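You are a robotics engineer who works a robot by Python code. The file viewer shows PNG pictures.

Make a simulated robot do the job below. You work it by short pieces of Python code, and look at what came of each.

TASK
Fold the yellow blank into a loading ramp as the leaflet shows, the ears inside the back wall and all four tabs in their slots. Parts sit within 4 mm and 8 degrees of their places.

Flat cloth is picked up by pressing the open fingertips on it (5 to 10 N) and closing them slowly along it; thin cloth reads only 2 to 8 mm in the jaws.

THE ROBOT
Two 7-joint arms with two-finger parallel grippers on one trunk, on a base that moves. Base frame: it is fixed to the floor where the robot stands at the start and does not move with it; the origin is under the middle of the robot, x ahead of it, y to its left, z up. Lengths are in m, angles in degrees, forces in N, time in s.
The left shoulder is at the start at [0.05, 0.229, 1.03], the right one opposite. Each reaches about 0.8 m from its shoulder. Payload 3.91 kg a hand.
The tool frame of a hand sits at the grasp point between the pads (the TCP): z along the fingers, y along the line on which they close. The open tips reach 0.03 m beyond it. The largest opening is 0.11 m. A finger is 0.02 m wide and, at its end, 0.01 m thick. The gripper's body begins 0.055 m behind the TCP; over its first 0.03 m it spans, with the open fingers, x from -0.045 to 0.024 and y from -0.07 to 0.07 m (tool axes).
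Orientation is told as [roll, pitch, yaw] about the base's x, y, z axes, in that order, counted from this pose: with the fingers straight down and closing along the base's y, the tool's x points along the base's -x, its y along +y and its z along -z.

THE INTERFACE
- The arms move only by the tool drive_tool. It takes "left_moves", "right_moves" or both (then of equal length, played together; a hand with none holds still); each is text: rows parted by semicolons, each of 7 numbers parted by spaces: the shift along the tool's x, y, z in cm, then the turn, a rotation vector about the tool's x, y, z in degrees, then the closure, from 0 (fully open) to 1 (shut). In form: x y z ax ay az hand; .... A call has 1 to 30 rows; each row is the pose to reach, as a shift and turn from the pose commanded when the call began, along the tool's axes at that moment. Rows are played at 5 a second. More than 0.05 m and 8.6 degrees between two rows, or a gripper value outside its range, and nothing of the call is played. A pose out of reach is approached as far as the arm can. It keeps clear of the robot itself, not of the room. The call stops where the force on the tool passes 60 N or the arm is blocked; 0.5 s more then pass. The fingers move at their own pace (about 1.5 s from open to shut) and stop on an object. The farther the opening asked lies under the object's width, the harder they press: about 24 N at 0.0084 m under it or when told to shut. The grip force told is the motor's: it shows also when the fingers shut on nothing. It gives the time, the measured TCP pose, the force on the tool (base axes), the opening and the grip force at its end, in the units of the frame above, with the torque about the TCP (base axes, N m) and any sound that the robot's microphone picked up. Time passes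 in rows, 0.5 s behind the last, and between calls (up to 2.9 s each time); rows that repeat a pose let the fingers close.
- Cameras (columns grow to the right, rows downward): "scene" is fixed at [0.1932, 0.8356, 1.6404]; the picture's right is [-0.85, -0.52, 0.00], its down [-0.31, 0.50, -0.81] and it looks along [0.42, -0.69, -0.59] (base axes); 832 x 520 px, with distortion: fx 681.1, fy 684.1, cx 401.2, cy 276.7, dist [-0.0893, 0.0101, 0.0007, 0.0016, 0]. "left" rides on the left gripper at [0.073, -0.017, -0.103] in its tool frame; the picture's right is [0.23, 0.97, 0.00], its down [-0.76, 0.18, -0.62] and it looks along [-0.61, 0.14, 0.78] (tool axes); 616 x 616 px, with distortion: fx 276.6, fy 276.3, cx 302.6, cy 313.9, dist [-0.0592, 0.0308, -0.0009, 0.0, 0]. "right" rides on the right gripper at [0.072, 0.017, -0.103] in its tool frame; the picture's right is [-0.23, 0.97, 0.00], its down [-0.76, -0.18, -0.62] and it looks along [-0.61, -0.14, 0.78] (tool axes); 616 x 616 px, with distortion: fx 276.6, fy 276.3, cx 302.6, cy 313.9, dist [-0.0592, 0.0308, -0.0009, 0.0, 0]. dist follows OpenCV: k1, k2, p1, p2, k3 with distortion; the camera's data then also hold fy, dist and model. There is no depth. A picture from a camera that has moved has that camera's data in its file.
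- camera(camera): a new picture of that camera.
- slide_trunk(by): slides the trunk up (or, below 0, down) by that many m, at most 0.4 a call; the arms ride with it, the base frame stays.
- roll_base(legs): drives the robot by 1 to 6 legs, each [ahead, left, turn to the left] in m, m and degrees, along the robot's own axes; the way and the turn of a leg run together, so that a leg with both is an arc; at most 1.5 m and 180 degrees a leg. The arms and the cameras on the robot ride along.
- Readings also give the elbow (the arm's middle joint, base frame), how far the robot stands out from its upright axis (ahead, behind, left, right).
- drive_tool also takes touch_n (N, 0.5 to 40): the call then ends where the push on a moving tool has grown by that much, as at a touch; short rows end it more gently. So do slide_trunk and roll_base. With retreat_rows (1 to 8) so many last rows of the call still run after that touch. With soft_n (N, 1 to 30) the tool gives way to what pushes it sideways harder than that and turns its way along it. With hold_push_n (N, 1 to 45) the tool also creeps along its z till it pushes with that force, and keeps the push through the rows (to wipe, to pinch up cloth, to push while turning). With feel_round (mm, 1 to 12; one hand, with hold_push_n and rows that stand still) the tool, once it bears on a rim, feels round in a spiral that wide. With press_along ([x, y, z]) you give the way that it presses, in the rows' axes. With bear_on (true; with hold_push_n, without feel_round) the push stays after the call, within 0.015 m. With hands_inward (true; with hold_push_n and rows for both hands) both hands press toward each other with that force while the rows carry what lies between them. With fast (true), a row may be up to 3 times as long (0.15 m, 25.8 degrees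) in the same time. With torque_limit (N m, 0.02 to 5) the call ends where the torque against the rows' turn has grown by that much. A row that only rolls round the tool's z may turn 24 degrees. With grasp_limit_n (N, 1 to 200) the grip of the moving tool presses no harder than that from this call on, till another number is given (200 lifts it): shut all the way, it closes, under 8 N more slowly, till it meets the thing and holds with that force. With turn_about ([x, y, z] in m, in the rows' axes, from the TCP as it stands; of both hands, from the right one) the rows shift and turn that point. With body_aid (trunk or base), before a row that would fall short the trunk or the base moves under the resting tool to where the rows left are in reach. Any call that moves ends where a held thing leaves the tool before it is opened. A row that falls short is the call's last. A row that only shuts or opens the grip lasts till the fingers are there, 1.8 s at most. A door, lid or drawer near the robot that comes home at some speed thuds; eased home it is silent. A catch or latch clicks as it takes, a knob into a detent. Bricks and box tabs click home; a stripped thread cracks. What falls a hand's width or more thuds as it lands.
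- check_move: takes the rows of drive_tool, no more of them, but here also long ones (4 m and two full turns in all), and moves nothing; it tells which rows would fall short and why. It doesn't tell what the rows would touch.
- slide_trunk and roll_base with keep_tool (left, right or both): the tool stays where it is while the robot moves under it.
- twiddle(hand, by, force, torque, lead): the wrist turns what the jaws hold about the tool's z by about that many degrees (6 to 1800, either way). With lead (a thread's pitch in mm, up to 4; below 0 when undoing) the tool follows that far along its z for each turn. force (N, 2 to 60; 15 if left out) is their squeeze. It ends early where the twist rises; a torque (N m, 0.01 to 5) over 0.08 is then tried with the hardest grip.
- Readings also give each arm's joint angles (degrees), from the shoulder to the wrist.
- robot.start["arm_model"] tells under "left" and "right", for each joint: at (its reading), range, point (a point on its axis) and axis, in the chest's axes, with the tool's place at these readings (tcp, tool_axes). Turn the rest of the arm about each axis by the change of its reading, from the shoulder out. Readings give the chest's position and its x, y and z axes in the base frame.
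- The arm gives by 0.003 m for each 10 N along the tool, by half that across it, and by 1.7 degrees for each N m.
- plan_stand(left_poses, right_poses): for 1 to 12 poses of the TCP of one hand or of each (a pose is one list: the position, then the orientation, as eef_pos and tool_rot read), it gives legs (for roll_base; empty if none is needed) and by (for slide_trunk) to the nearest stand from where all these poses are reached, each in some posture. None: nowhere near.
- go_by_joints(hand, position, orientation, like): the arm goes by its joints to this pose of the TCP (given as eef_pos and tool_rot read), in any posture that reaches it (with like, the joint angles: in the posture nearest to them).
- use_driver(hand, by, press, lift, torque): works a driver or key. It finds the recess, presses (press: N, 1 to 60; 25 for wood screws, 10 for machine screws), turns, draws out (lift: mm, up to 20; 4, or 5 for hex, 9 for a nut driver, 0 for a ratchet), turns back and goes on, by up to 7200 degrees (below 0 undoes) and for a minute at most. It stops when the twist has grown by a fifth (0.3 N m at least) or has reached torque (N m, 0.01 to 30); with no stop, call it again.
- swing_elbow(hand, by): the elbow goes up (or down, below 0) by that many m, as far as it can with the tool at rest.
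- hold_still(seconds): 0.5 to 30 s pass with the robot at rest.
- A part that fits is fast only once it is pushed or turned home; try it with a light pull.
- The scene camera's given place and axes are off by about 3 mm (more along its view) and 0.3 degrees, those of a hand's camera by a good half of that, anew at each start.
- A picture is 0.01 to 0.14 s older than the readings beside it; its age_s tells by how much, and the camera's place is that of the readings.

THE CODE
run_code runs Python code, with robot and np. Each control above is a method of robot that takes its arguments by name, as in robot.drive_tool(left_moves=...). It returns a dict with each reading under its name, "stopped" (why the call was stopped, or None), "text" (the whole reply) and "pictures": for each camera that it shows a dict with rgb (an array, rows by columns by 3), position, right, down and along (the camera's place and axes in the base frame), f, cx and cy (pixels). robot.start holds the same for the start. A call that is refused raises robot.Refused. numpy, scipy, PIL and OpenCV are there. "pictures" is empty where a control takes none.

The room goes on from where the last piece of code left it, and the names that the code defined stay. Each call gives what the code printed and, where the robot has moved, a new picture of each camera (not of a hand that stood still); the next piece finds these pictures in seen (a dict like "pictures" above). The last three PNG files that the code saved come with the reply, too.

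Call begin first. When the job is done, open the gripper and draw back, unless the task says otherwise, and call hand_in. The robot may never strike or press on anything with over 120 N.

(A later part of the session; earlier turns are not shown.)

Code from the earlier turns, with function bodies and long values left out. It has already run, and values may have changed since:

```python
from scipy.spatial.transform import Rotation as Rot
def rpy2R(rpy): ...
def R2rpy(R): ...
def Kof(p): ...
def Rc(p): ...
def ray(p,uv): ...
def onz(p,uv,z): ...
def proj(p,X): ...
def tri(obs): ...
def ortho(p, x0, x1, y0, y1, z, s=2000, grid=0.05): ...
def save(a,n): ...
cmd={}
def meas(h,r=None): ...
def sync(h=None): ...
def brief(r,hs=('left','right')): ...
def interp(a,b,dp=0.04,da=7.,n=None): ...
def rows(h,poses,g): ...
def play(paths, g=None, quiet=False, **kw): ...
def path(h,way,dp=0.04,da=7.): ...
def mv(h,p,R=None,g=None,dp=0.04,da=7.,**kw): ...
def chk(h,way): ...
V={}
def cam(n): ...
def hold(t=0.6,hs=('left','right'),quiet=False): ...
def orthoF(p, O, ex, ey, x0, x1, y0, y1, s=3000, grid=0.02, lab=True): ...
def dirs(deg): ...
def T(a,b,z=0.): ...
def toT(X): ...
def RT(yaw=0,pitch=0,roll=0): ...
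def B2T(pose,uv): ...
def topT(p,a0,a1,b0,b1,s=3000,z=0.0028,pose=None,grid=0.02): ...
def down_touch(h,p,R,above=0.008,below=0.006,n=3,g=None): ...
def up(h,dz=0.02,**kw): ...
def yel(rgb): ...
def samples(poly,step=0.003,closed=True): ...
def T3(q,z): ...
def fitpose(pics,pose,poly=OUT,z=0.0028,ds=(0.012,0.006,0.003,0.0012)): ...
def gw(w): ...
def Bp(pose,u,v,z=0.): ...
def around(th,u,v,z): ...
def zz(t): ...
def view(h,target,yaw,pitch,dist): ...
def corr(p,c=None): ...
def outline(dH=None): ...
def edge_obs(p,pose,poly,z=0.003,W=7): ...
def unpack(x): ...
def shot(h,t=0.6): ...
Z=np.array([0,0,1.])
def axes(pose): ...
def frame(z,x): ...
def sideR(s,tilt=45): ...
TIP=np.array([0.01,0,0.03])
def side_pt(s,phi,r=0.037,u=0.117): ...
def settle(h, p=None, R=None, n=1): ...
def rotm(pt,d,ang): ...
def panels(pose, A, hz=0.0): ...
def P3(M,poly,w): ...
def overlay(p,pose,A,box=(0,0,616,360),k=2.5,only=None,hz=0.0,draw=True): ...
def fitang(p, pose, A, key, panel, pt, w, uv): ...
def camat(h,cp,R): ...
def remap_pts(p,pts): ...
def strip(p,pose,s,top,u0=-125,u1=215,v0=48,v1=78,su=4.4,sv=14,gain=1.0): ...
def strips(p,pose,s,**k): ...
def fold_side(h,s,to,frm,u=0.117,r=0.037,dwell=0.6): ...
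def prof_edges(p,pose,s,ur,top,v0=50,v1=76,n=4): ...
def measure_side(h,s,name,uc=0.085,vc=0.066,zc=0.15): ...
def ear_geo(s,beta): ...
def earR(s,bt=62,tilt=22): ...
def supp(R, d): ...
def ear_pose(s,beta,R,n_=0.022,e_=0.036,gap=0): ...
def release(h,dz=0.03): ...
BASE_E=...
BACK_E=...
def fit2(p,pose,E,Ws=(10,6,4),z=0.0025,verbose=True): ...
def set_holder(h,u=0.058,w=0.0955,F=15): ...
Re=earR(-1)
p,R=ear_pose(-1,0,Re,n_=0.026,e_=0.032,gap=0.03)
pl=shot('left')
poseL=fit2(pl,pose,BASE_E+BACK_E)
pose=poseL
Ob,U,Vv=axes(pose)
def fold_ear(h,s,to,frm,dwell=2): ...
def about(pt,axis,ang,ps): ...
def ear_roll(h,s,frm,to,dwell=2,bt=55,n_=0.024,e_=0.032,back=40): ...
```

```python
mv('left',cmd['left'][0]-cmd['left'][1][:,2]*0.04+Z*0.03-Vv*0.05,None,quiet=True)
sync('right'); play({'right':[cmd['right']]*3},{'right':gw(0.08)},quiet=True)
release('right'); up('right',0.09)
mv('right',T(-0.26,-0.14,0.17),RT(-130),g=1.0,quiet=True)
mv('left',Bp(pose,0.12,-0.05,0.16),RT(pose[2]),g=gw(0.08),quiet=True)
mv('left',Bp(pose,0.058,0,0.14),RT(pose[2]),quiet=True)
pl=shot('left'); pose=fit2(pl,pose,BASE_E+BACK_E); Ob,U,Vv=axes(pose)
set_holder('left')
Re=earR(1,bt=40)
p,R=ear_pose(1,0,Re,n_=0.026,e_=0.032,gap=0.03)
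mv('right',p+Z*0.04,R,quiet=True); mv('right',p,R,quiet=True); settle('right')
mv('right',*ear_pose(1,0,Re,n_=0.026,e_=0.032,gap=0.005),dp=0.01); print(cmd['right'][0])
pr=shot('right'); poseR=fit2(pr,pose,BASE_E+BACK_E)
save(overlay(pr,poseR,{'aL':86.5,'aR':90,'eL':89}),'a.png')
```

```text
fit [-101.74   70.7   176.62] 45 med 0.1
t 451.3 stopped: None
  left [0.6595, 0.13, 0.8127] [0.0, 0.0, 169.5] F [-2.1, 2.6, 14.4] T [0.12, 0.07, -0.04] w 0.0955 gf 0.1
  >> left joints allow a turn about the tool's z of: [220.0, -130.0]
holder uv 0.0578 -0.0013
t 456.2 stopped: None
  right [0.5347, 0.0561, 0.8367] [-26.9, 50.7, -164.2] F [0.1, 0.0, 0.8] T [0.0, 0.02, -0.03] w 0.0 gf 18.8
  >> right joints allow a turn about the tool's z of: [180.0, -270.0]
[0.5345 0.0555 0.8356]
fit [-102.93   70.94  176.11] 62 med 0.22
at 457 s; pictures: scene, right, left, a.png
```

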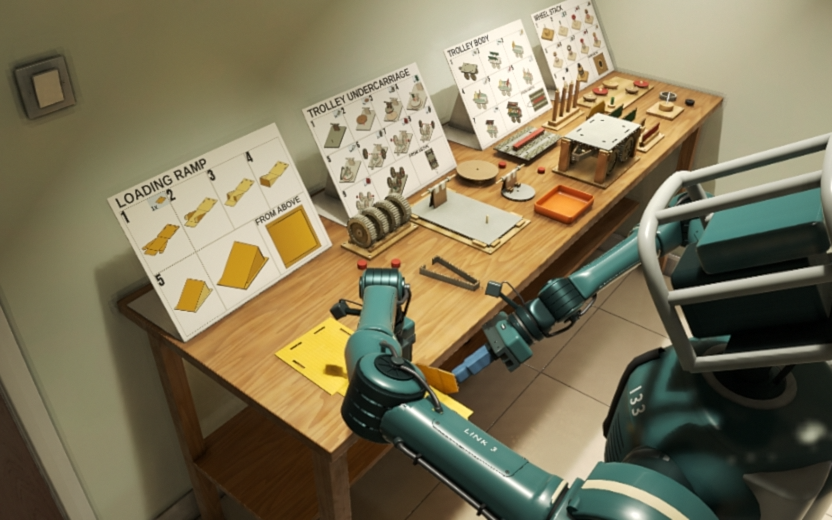

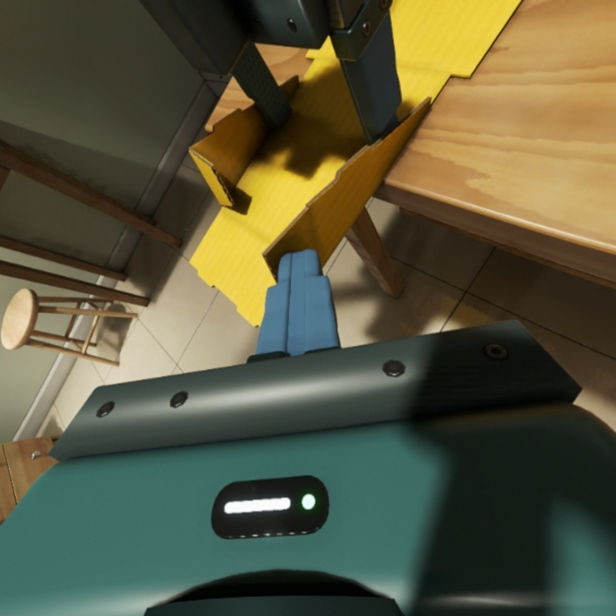

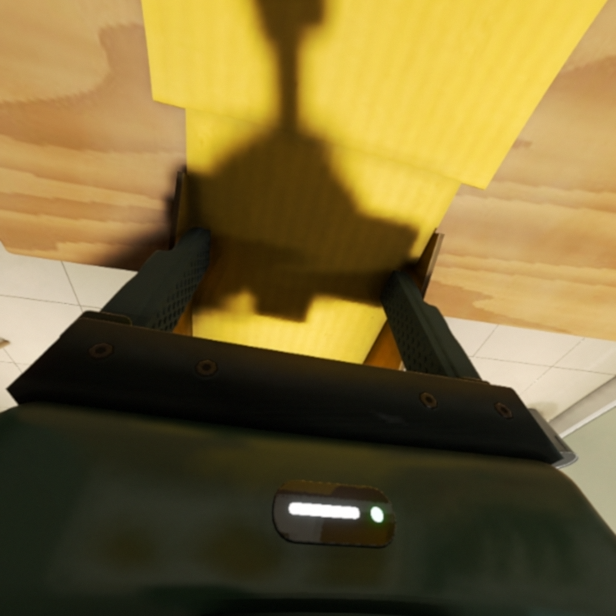

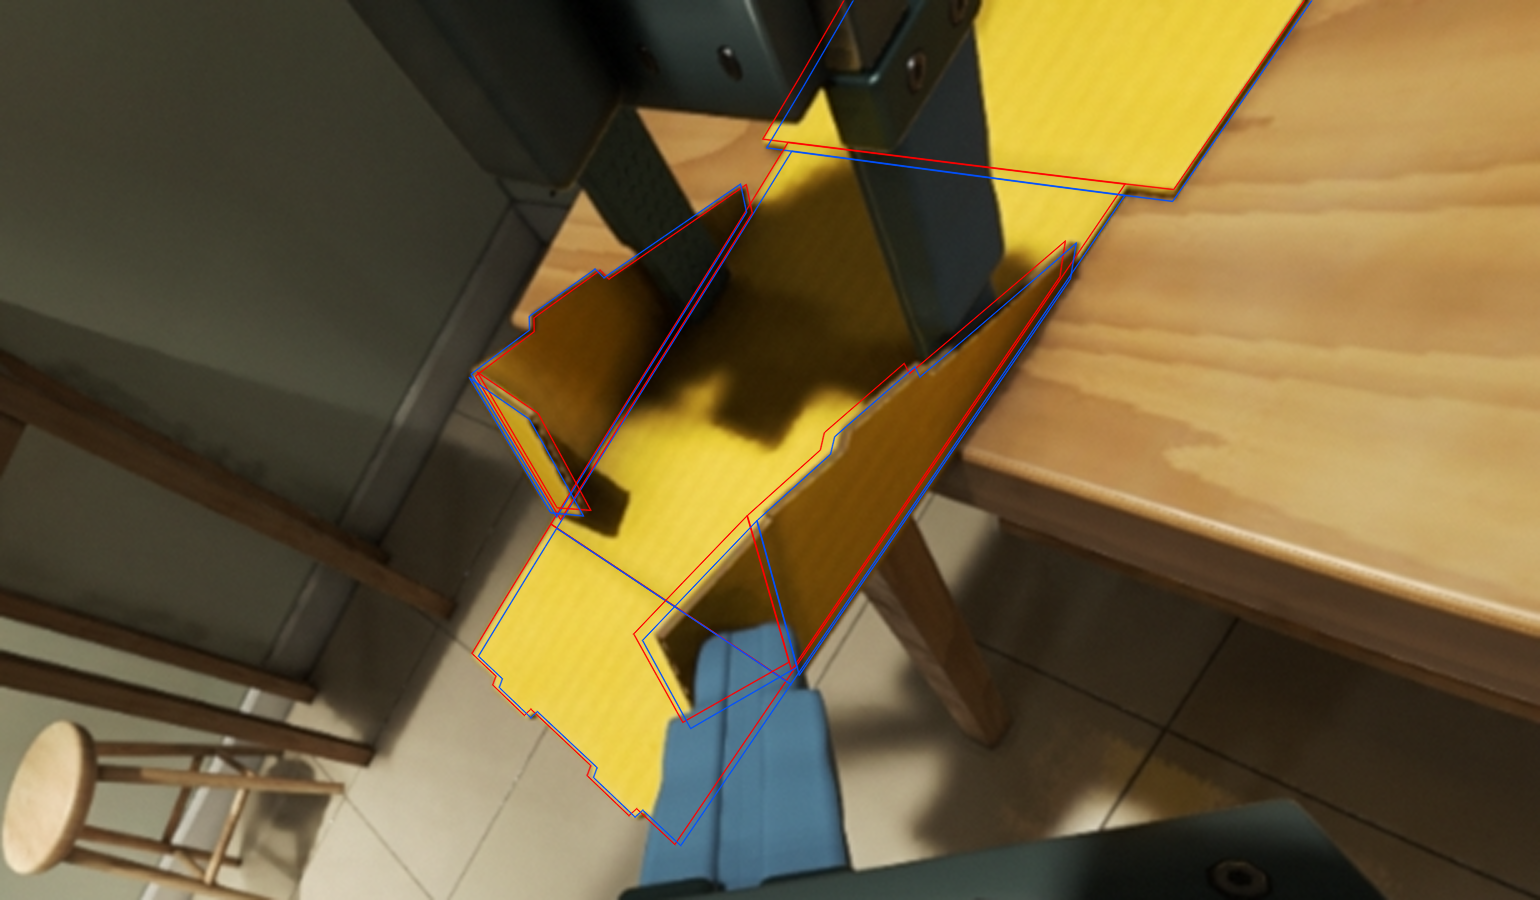

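```python
pose=(-0.1025,0.0708,176.25); Ob,U,Vv=axes(pose); sync('right')
V['e3'],V['e4']=ear_roll('right',1,0,70,dwell=0.5,bt=30,n_=0.026,back=35)
if V['e3'] is not None:
    V['e5'],V['e6']=ear_roll('right',1,48,121,dwell=2.5,bt=26,n_=0.024)
    save(overlay(V['e4'],pose,{'aL':86.5,'aR':88,'eL':89,'eR':45}),'a.png')
    if V['e5'] is not None:
        save(overlay(V['e5'],pose,{'aL':86.5,'aR':88,'eL':89,'eR':120}),'b.png'); save(overlay(V['e6'],pose,{'aL':86.5,'aR':88,'eL':89,'eR':90}),'c.png')
```

```text
t 462.2 stopped: None
  right [0.5386, 0.1158, 0.8362] [5.8, 46.2, 163.8] F [-1.7, -0.6, 0.8] T [0.01, -0.05, -0.02] w 0.0 gf 18.7
t 473.6 stopped: None
  right [0.5623, 0.1202, 0.8263] [5.1, 46.1, 164.2] F [-1.9, 0.7, 0.3] T [0.02, 0.02, -0.04] w 0.0 gf 19.1
at 477 s; pictures: scene, right, a.png, b.png, c.png
```

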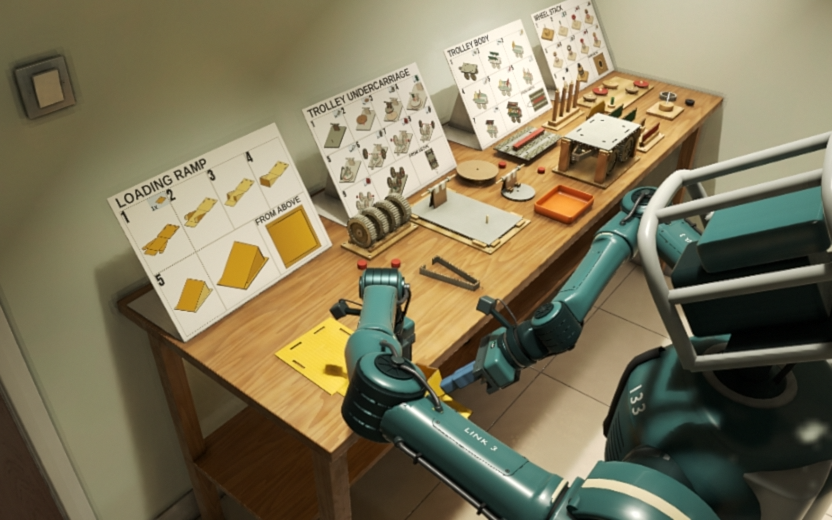

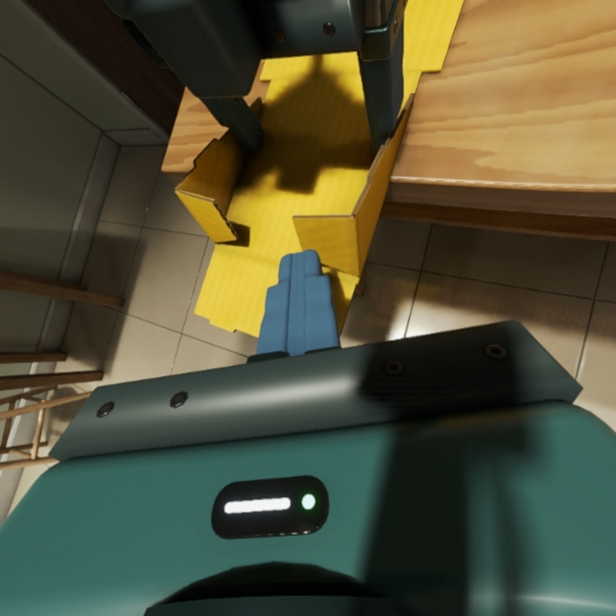

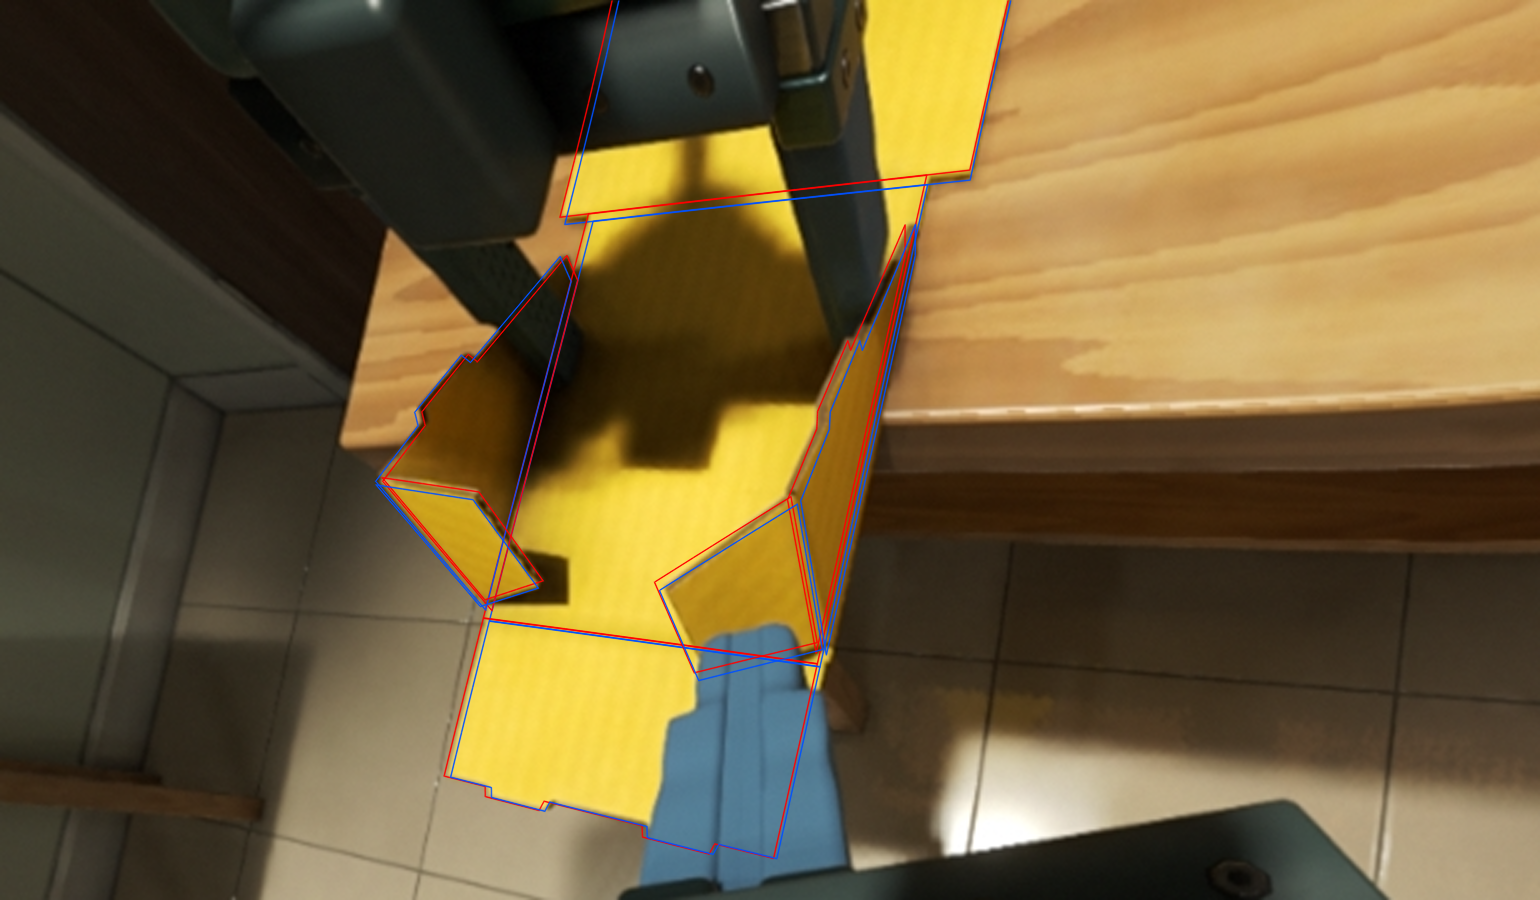

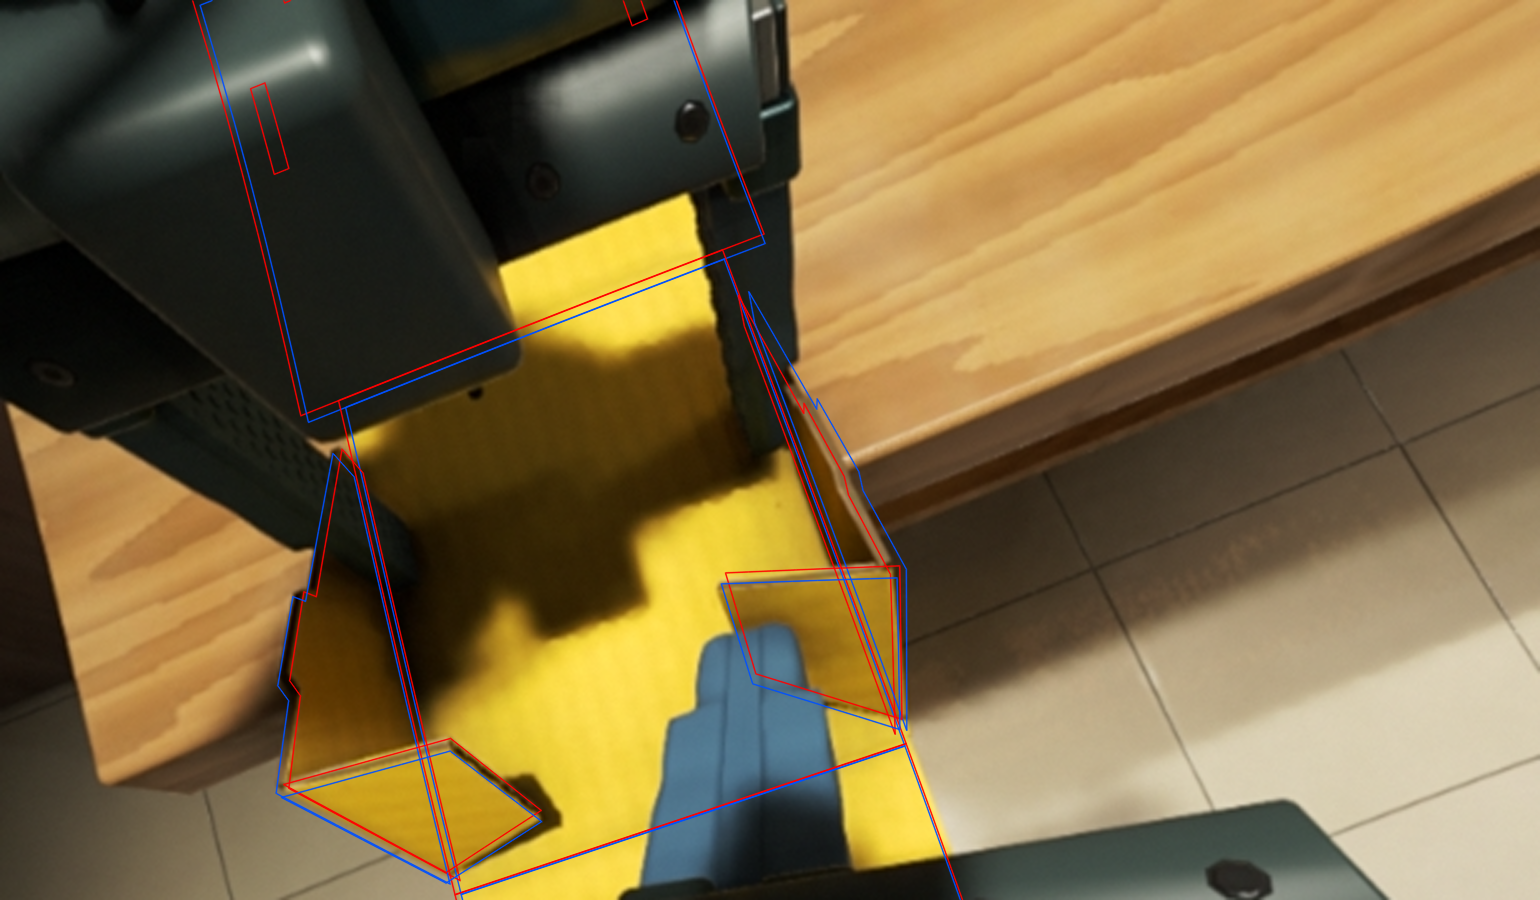

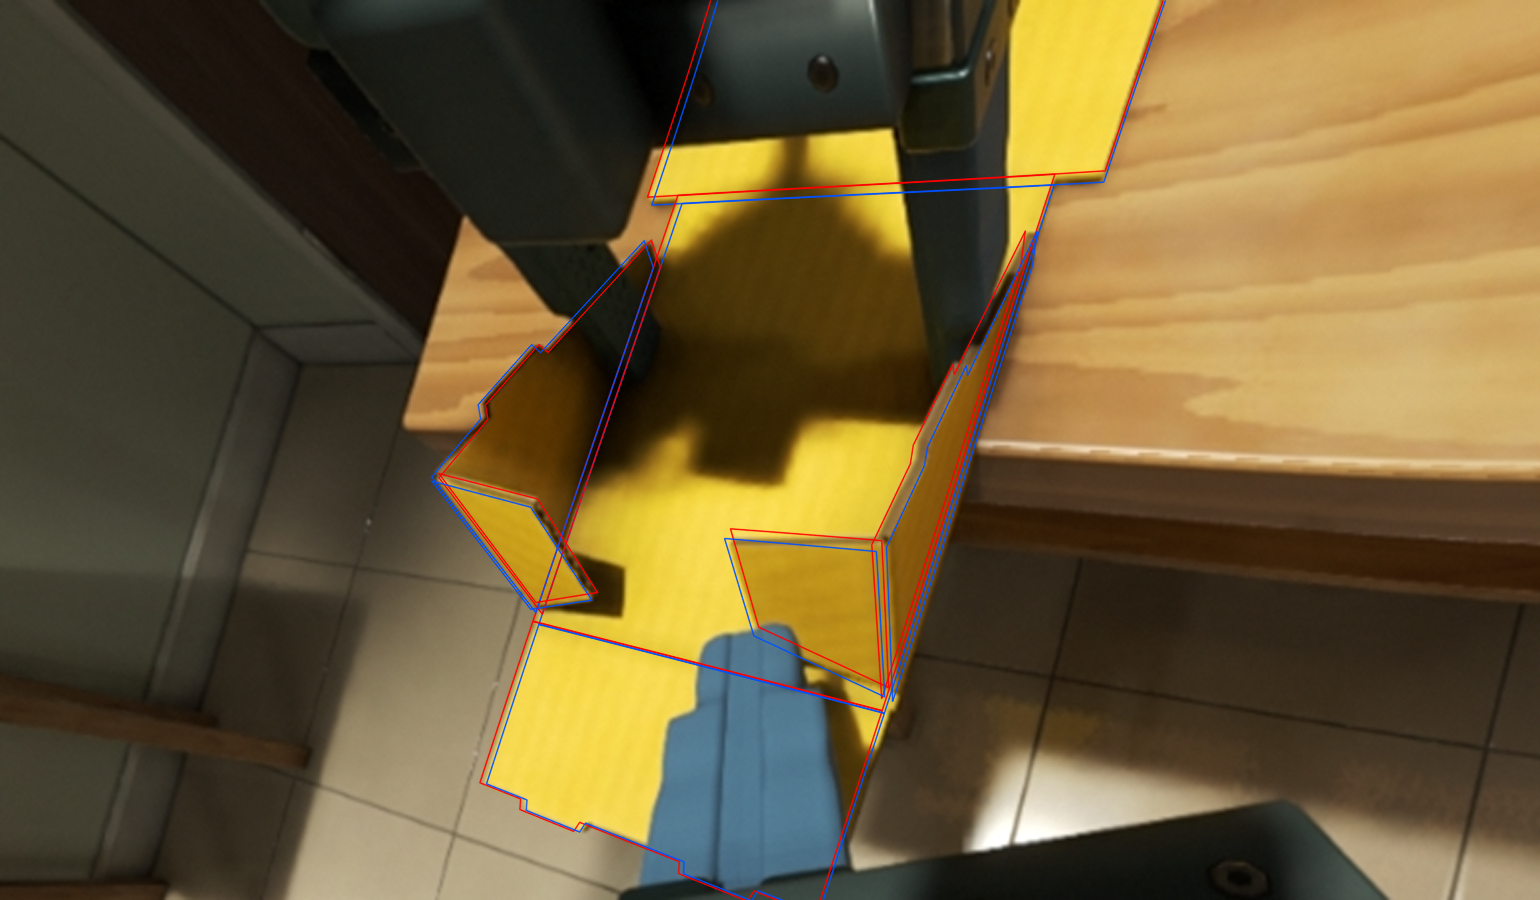

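```python
Rb=frame(-U*np.cos(np.radians(45))-Z*np.sin(np.radians(45)),Z)
def back_pt(phi,r=0.044):
    f=np.radians(phi); return Ob+U*0.151+r*(np.cos(f)*U+np.sin(f)*Z)+0.0013*(np.sin(f)*U-np.cos(f)*Z)
p,R=cmd['right']
mv('right',p-R[:,2]*0.03+Z*0.01,None,quiet=True)
mv('right',Ob+U*0.235+Z*0.05-Rb@TIP,Rb,quiet=True)
r=mv('right',Ob+U*0.228-Z*0.019-Rb@TIP,Rb,dp=0.015); settle('right')
pr=shot('right',0); print(fit2(pr,pose,BASE_E+BACK_E))
r=mv('right',back_pt(-23)-Rb@TIP,Rb,dp=0.006,touch_n=5,quiet=True); print(r['stopped'])
r=play({'right':[(back_pt(ph)-Rb@TIP,Rb) for ph in np.linspace(-18,100,25)]},touch_n=8); hold(0.6)
V['b1']=shot('right',0)
save(overlay(V['b1'],pose,{'aL':87,'aR':88,'eL':89,'eR':90,'back':100}),'a.png')
```

```text
t 480.8 stopped: None
  right [0.4626, 0.1675, 0.7737] [0.3, 44.8, 168.7] F [-1.1, -0.1, -0.7] T [0.01, 0.02, -0.01] w 0.0 gf 18.7
  >> right joints allow a turn about the tool's z of: [60.0, -130.0]
fit [-102.13   67.75  176.43] 42 med 0.07
(np.float64(-0.10212634758672487), np.float64(0.06775487931996613), np.float64(176.4294218204287))
None
t 488.9 stopped: None
  right [0.5486, 0.1536, 0.8401] [0.2, 45.0, 169.3] F [-2.8, -1.3, 1.5] T [0.01, -0.01, 0.0] w 0.0 gf 18.6
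  >> right joints allow a turn about the tool's z of: [90.0, -220.0]
t 489.5 stopped: None
  left [0.6608, 0.13, 0.8121] [0.0, 0.1, 169.6] F [0.6, -0.7, 15.7] T [0.15, -0.03, -0.02] w 0.0955 gf 0.2
  right [0.5486, 0.1536, 0.8401] [0.2, 45.0, 169.3] F [-2.7, 0.2, -0.4] T [0.01, 0.05, -0.01] w 0.0 gf 18.3
at 490 s; pictures: scene, right, a.png
```

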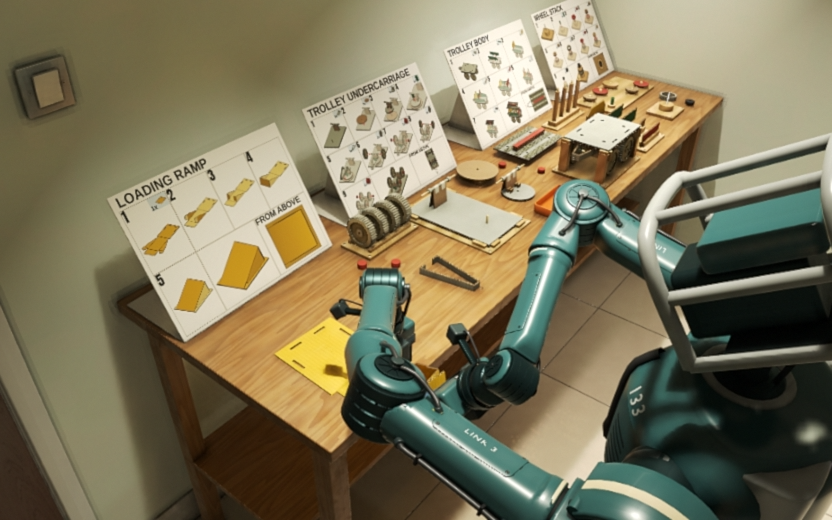

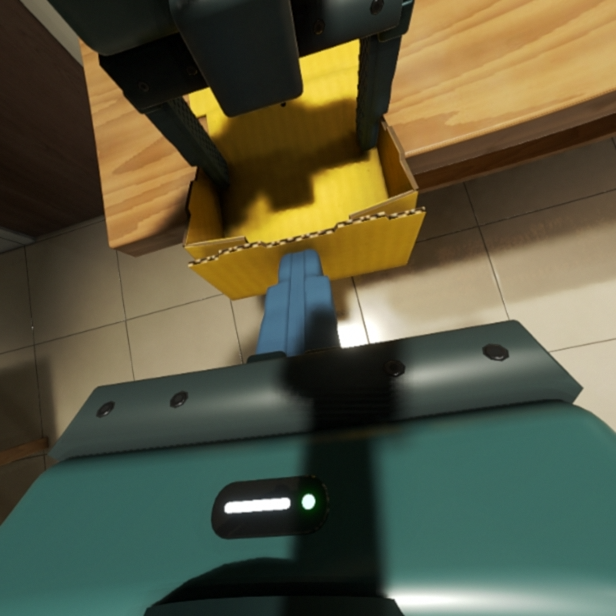

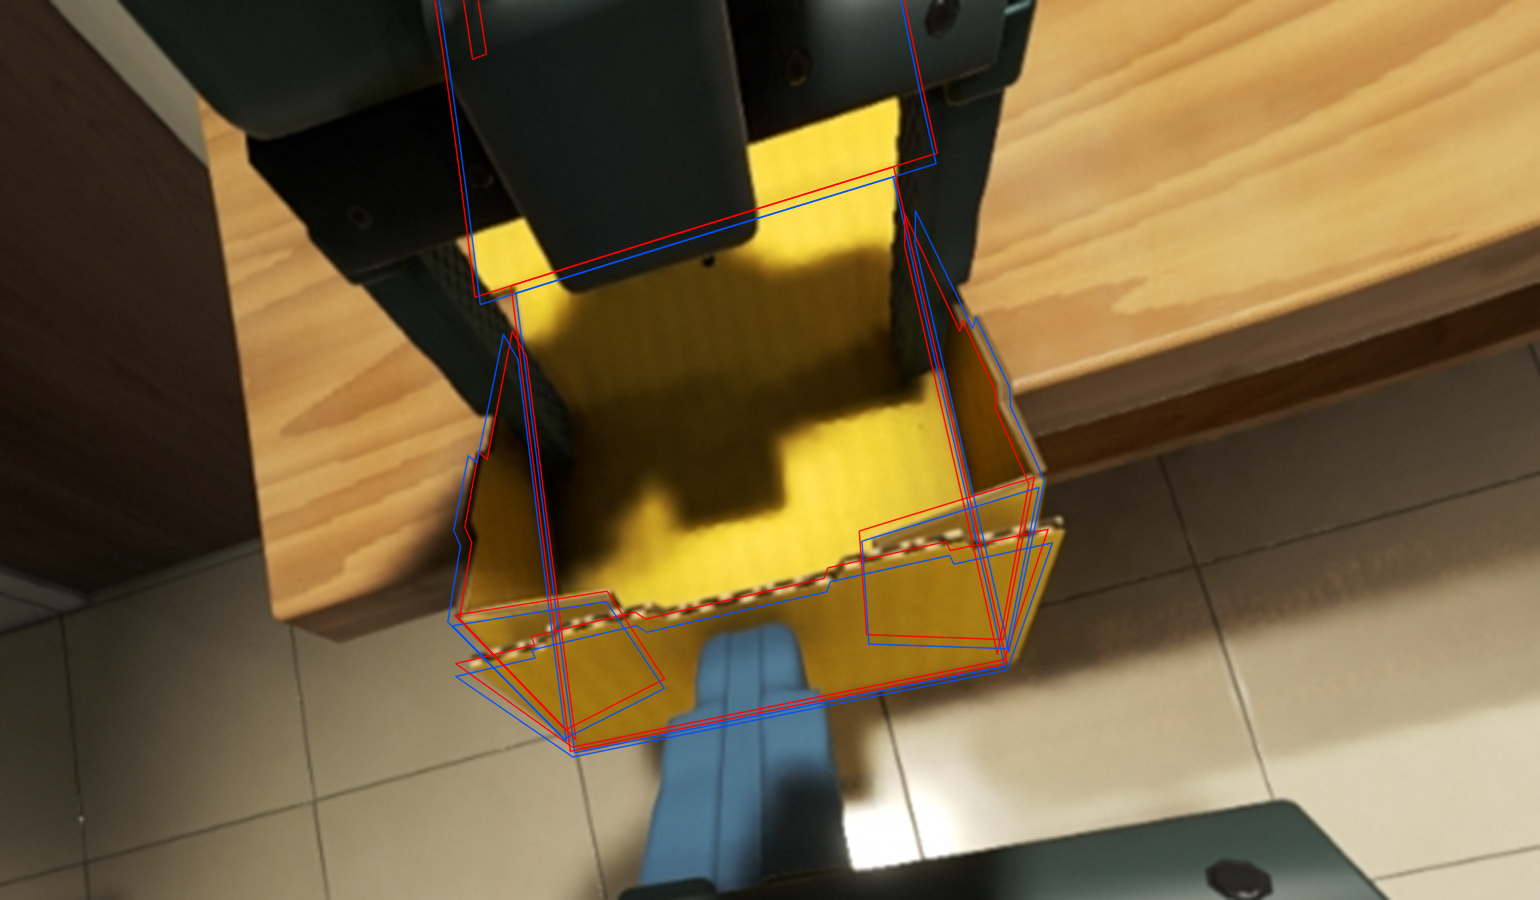

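```python
r=play({'right':[(back_pt(ph)-Rb@TIP,Rb) for ph in np.arange(101,116,1.0)]},touch_n=2.5)
d=meas('right')[0]+Rb@TIP-Ob-U*0.151; print('angle',np.degrees(np.arctan2(d[2],d@U))+1.7)
hold(15); V['b2']=shot('right',0); hold(15)
sync('right')
play({'right':[(back_pt(ph)-Rb@TIP,Rb) for ph in np.linspace(108,72,9)]},quiet=True)
V['b3']=shot('right',1)
save(overlay(V['b2'],pose,{'aL':87,'aR':88,'eL':89,'eR':90,'back':111},box=(150,150,460,320),k=4.5),'a.png')
save(overlay(V['b3'],pose,{'aL':87,'aR':88,'eL':89,'eR':90,'back':90},box=(150,130,460,300),k=4.5),'b.png')
```

```text
t 493.0 stopped: stopped in row 15 (right hand): the force on the tool changed by as much as was asked; the commanded pose now lies on the row's line, as far along as the tool got
  right [0.5582, 0.1511, 0.8375] [0.2, 44.9, 169.4] F [-2.4, 0.6, 1.0] T [0.01, 0.04, 0.0] w 0.0 gf 18.6
  >> right joints allow a turn about the tool's z of: [90.0, -220.0]
  >> stopped in row 15 (right hand): the force on the tool changed by as much as was asked; the commanded pose now lies on the row's line, as far along as the tool got
angle 115.85731373322011
t 508.0 stopped: None
  left [0.6609, 0.13, 0.8121] [-0.1, 0.2, 169.5] F [0.0, -0.8, 14.7] T [0.16, -0.03, 0.02] w 0.0955 gf 0.1
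  right [0.5583, 0.1511, 0.8375] [0.2, 44.9, 169.4] F [-1.9, 0.0, 0.0] T [0.03, -0.01, 0.0] w 0.0 gf 18.6
t 523.0 stopped: None
  left [0.661, 0.13, 0.8121] [-0.1, 0.2, 169.5] F [0.2, -0.9, 14.8] T [0.16, -0.05, 0.05] w 0.0955 gf 0.1
  right [0.5584, 0.1511, 0.8375] [0.2, 44.9, 169.4] F [-1.5, -0.3, 0.3] T [-0.01, -0.01, 0.05] w 0.0 gf 18.6
at 526 s; pictures: scene, right, a.png, b.png
```

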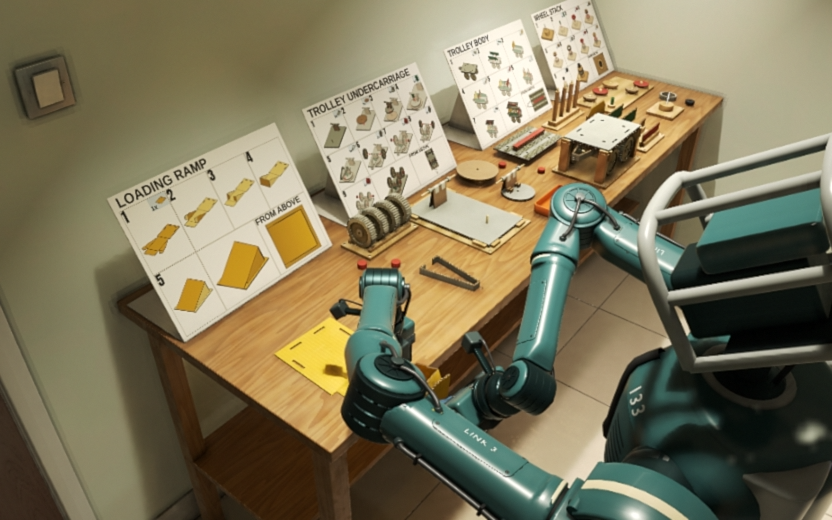

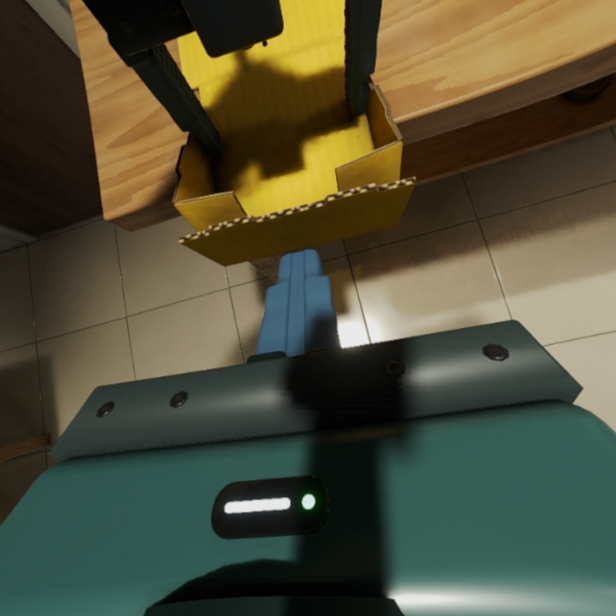

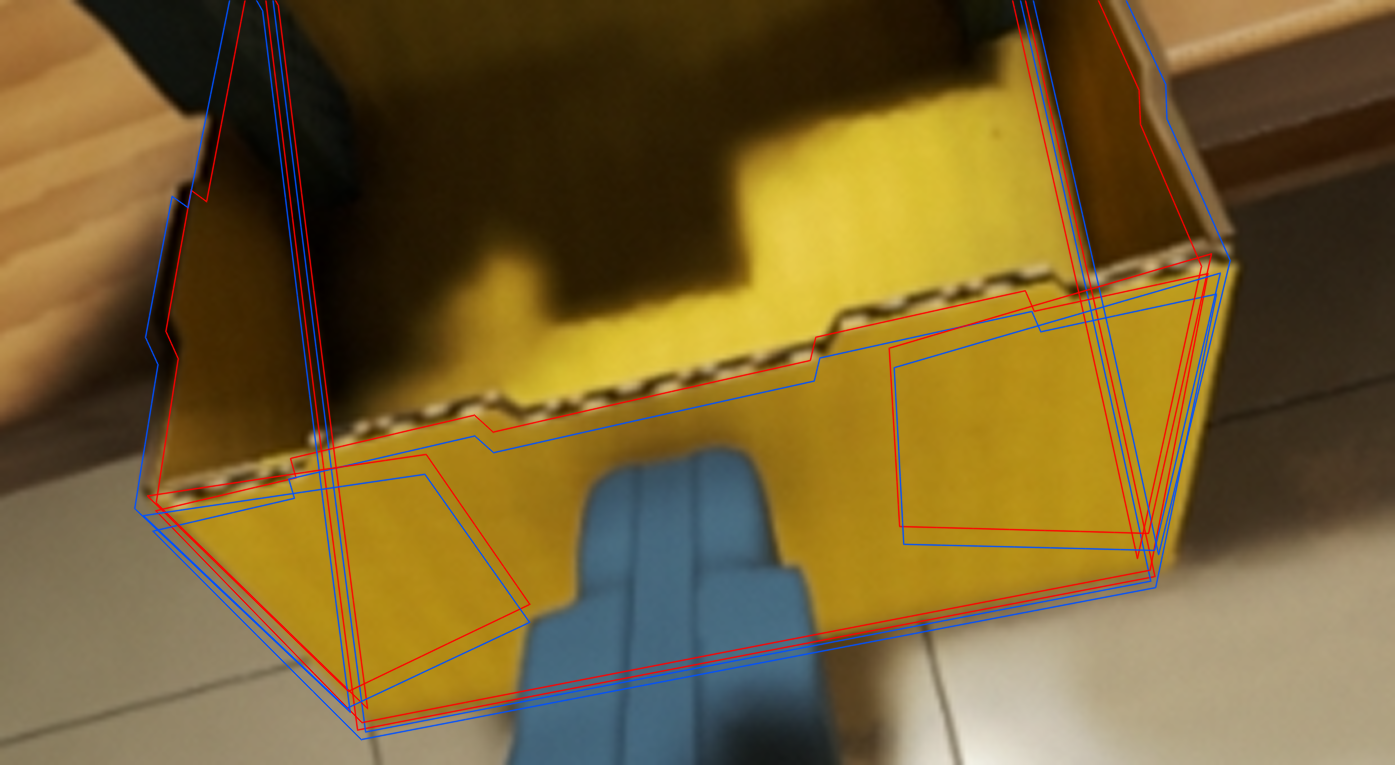

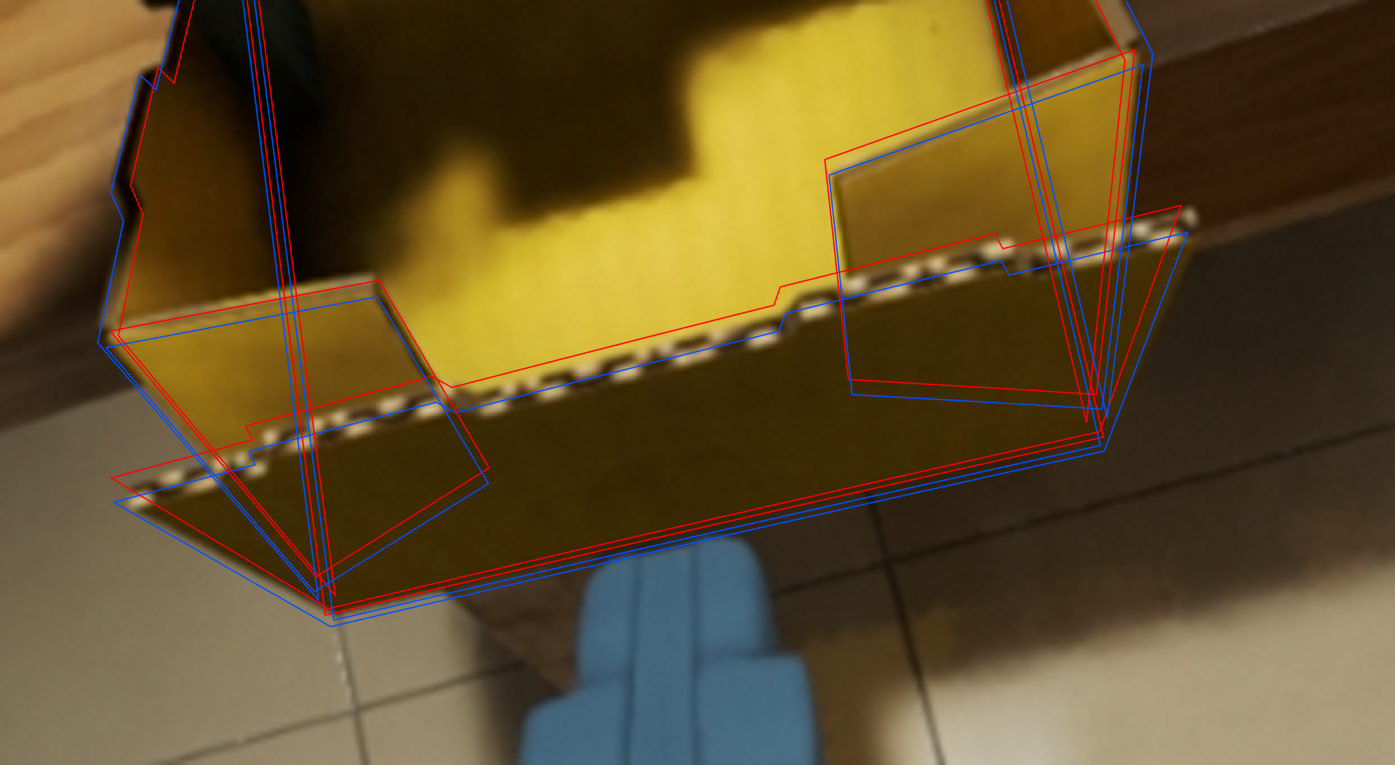

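```python
mv('right',cmd['right'][0]+U*0.02+Z*0.04,None,quiet=True)
mv('right',T(-0.26,-0.14,0.17),RT(-110),quiet=True)
sync('left'); play({'left':[cmd['left']]*3},{'left':gw(0.07)},quiet=True)
release('left'); up('left',0.09)
pl=shot('left'); pose=fit2(pl,pose,BASE_E); Ob,U,Vv=axes(pose)
def measure_side(h,s,name,uc=0.085,vc=0.068,zc=0.155):
    Rv=frame(-Z,-s*Vv); cp=Ob+U*uc+s*Vv*vc+Z*zc
    mv(h,camat(h,cp+Z*0.08,Rv),Rv,g=1.0,quiet=True); mv(h,camat(h,cp,Rv),Rv,quiet=True)
    p=shot(h,0.8); V[name]=p
    save(strips(p,pose,s,u0=-30,u1=170,su=6.5,v0=50,v1=76),name+'.png')
    print(s,'base edge',prof_edges(p,pose,s,(-12,-2),False,v0=68,n=1),'tab',prof_edges(p,pose,s,(92,101),True,v0=54,v1=67,n=3),'shoulder',prof_edges(p,pose,s,(109,121),True,v0=54,v1=67,n=3),'foot',prof_edges(p,pose,s,(100,125),False,v0=58,v1=65,n=2))
    mv(h,camat(h,cp+Z*0.08,Rv),Rv,quiet=True)
mv('left',T(-0.2,0.26,0.17),RT(90),quiet=True)
measure_side('left',-1,'mL')
mv('left',T(-0.2,0.32,0.17),RT(90),quiet=True)
measure_side('right',1,'mR')
```

```text
fit [-98.1   71.09 176.56] 30 med 0.06
cam uvw 85.33609302338805 -71.93749084954595 153.0693176206661
-1 base edge [71.55] tab [61.55, 63.9] shoulder [61.3, 64.2] foot [61.1]
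cam uvw 89.95241299423793 70.93420378414388 156.59032084830048
1 base edge [72.85] tab [59.2, 63.95] shoulder [59.05, 61.8, 64.1] foot [58.6, 61.5]
at 546 s; pictures: scene, right, left, mL.png, mR.png
```

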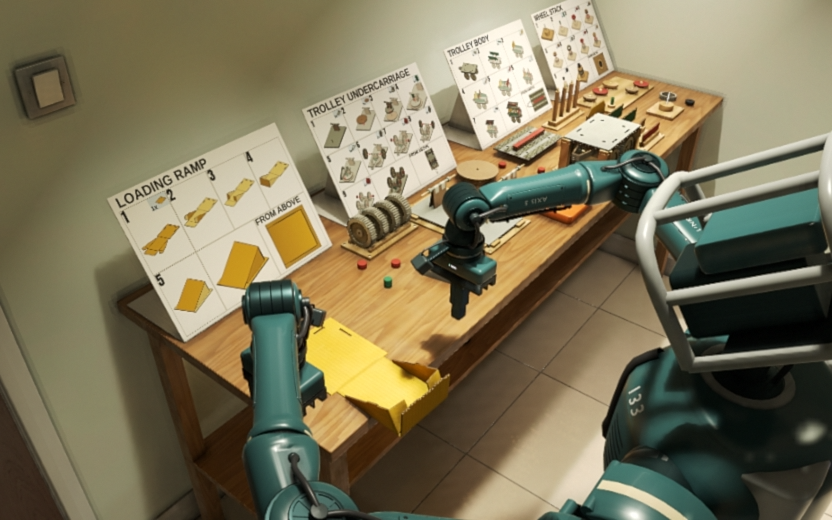

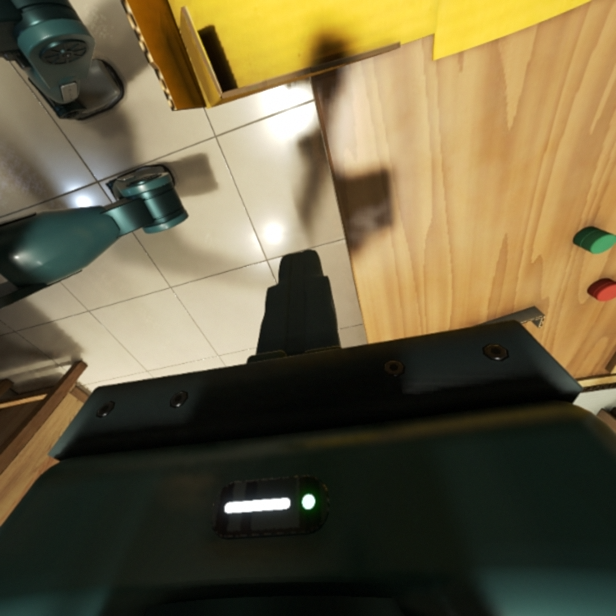

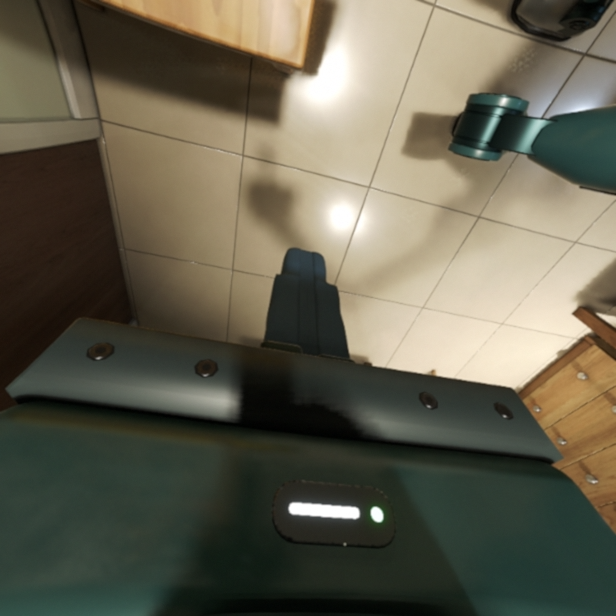

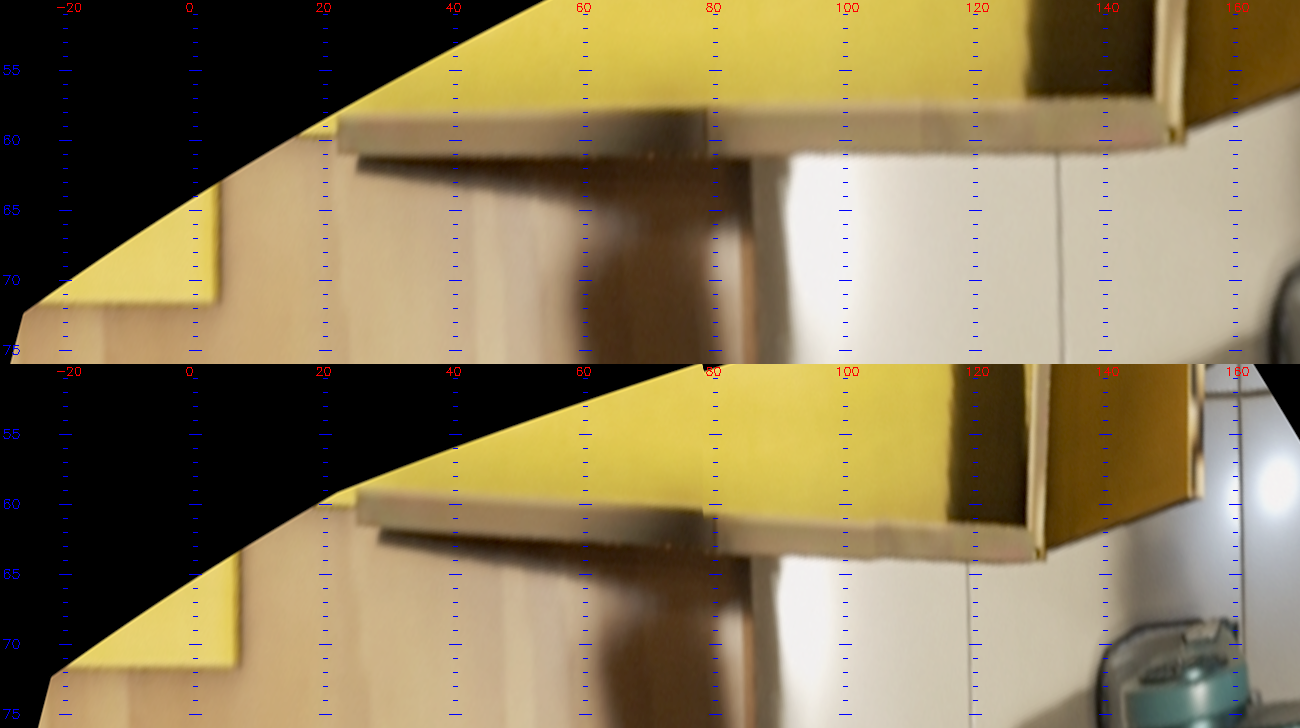

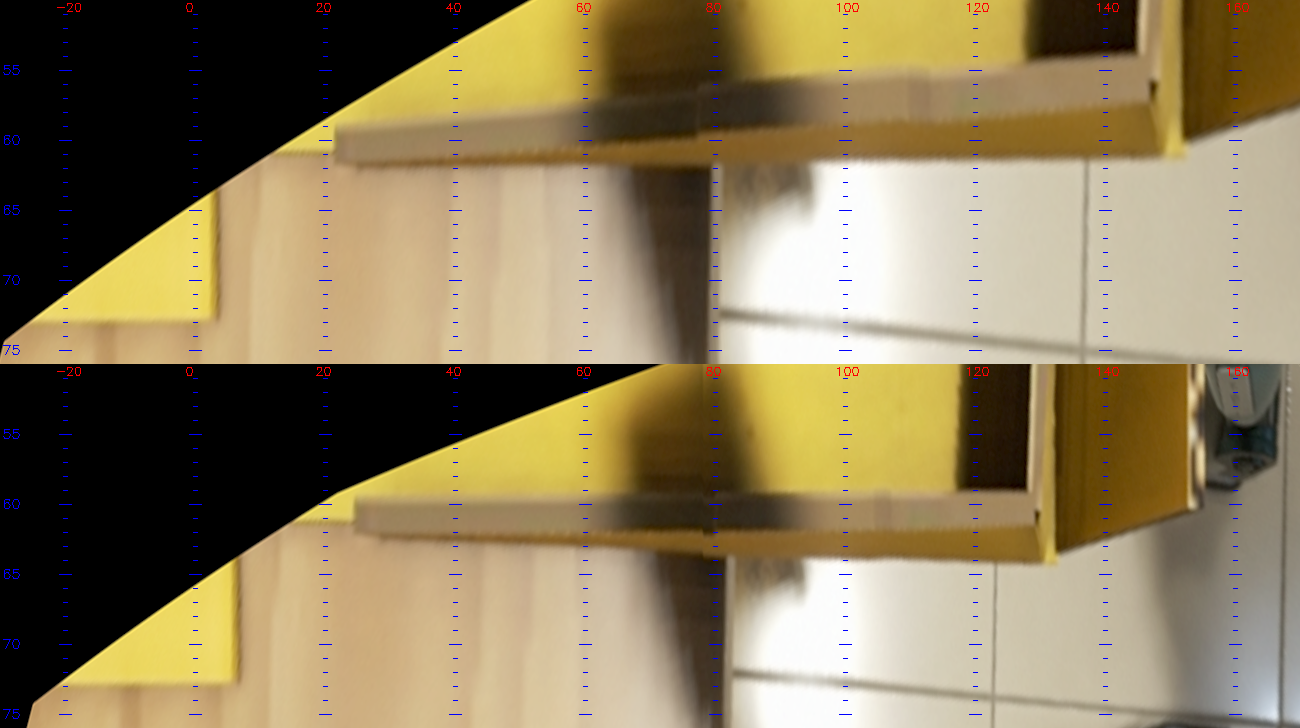

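```python
pose=(-0.1018,0.0708,176.4); Ob,U,Vv=axes(pose)
mv('right',Bp(pose,0.05,0.03,0.15),RT(-130),quiet=True)
mv('right',Bp(pose,0.05,0.0,0.12),RT(pose[2]),g=gw(0.04),quiet=True)
mv('right',Bp(pose,0.05,0.0,0.05),None,quiet=True); settle('right')
r=down_touch('right',Bp(pose,0.050,0,0.033),RT(pose[2]))
r=play({'right':[cmd['right']]*8},hold_push_n=12,bear_on=True)
Rs=sideR(-1)
mv('left',side_pt(-1,90)-Vv*0.04+Z*0.03-Rs@TIP,Rs,quiet=True)
mv('left',side_pt(-1,75,r=0.035,u=0.112)-Rs@TIP,Rs,dp=0.015,quiet=True); settle('left')
def side_read(h,s,tag=''):
    p=shot(h,0.7); ps=fit2(p,pose,BASE_E,verbose=False); V['last']=p
    print(tag,'tab',prof_edges(p,pose,s,(92,101),True,v0=50,v1=68,n=3),'shoulder',prof_edges(p,pose,s,(109,121),True,v0=50,v1=68,n=3),'foot',prof_edges(p,pose,s,(128,140),False,v0=57,v1=67,n=2),'base',prof_edges(p,pose,s,(-14,-3),False,v0=68,n=2))
    return p
p0=side_read('left',-1,'start')
mv('left',side_pt(-1,90,r=0.035,u=0.112)-Rs@TIP,Rs,dp=0.002,quiet=True); p1=side_read('left',-1,'pushed')
mv('left',side_pt(-1,75,r=0.035,u=0.112)-Rs@TIP,Rs,dp=0.002,quiet=True); p2=side_read('left',-1,'after')
save(np.vstack([strip(q,pose,-1,True,u0=-30,u1=170,su=6.5,v0=50,v1=76) for q in (p0,p1,p2)]),'a.png')
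```

```text
t 556.8 stopped: None
  right [0.6697, 0.1289, 0.8134] [-0.2, 0.2, 169.1] F [-1.9, 0.4, 12.4] T [-0.1, 0.13, -0.05] w 0.0396 gf 0.2
  >> right joints allow a turn about the tool's z of: [120.0, -220.0]
start tab [61.35, 64.2] shoulder [56.1, 61.5, 64.25] foot [61.15] base [71.8]
pushed tab [58.7, 61.45] shoulder [58.7, 61.25, 64.3] foot [60.15] base [71.2]
after tab [58.55, 61.3] shoulder [53.35, 58.45, 61.1] foot [60.15] base [71.15]
at 567 s; pictures: scene, right, left, a.png
```

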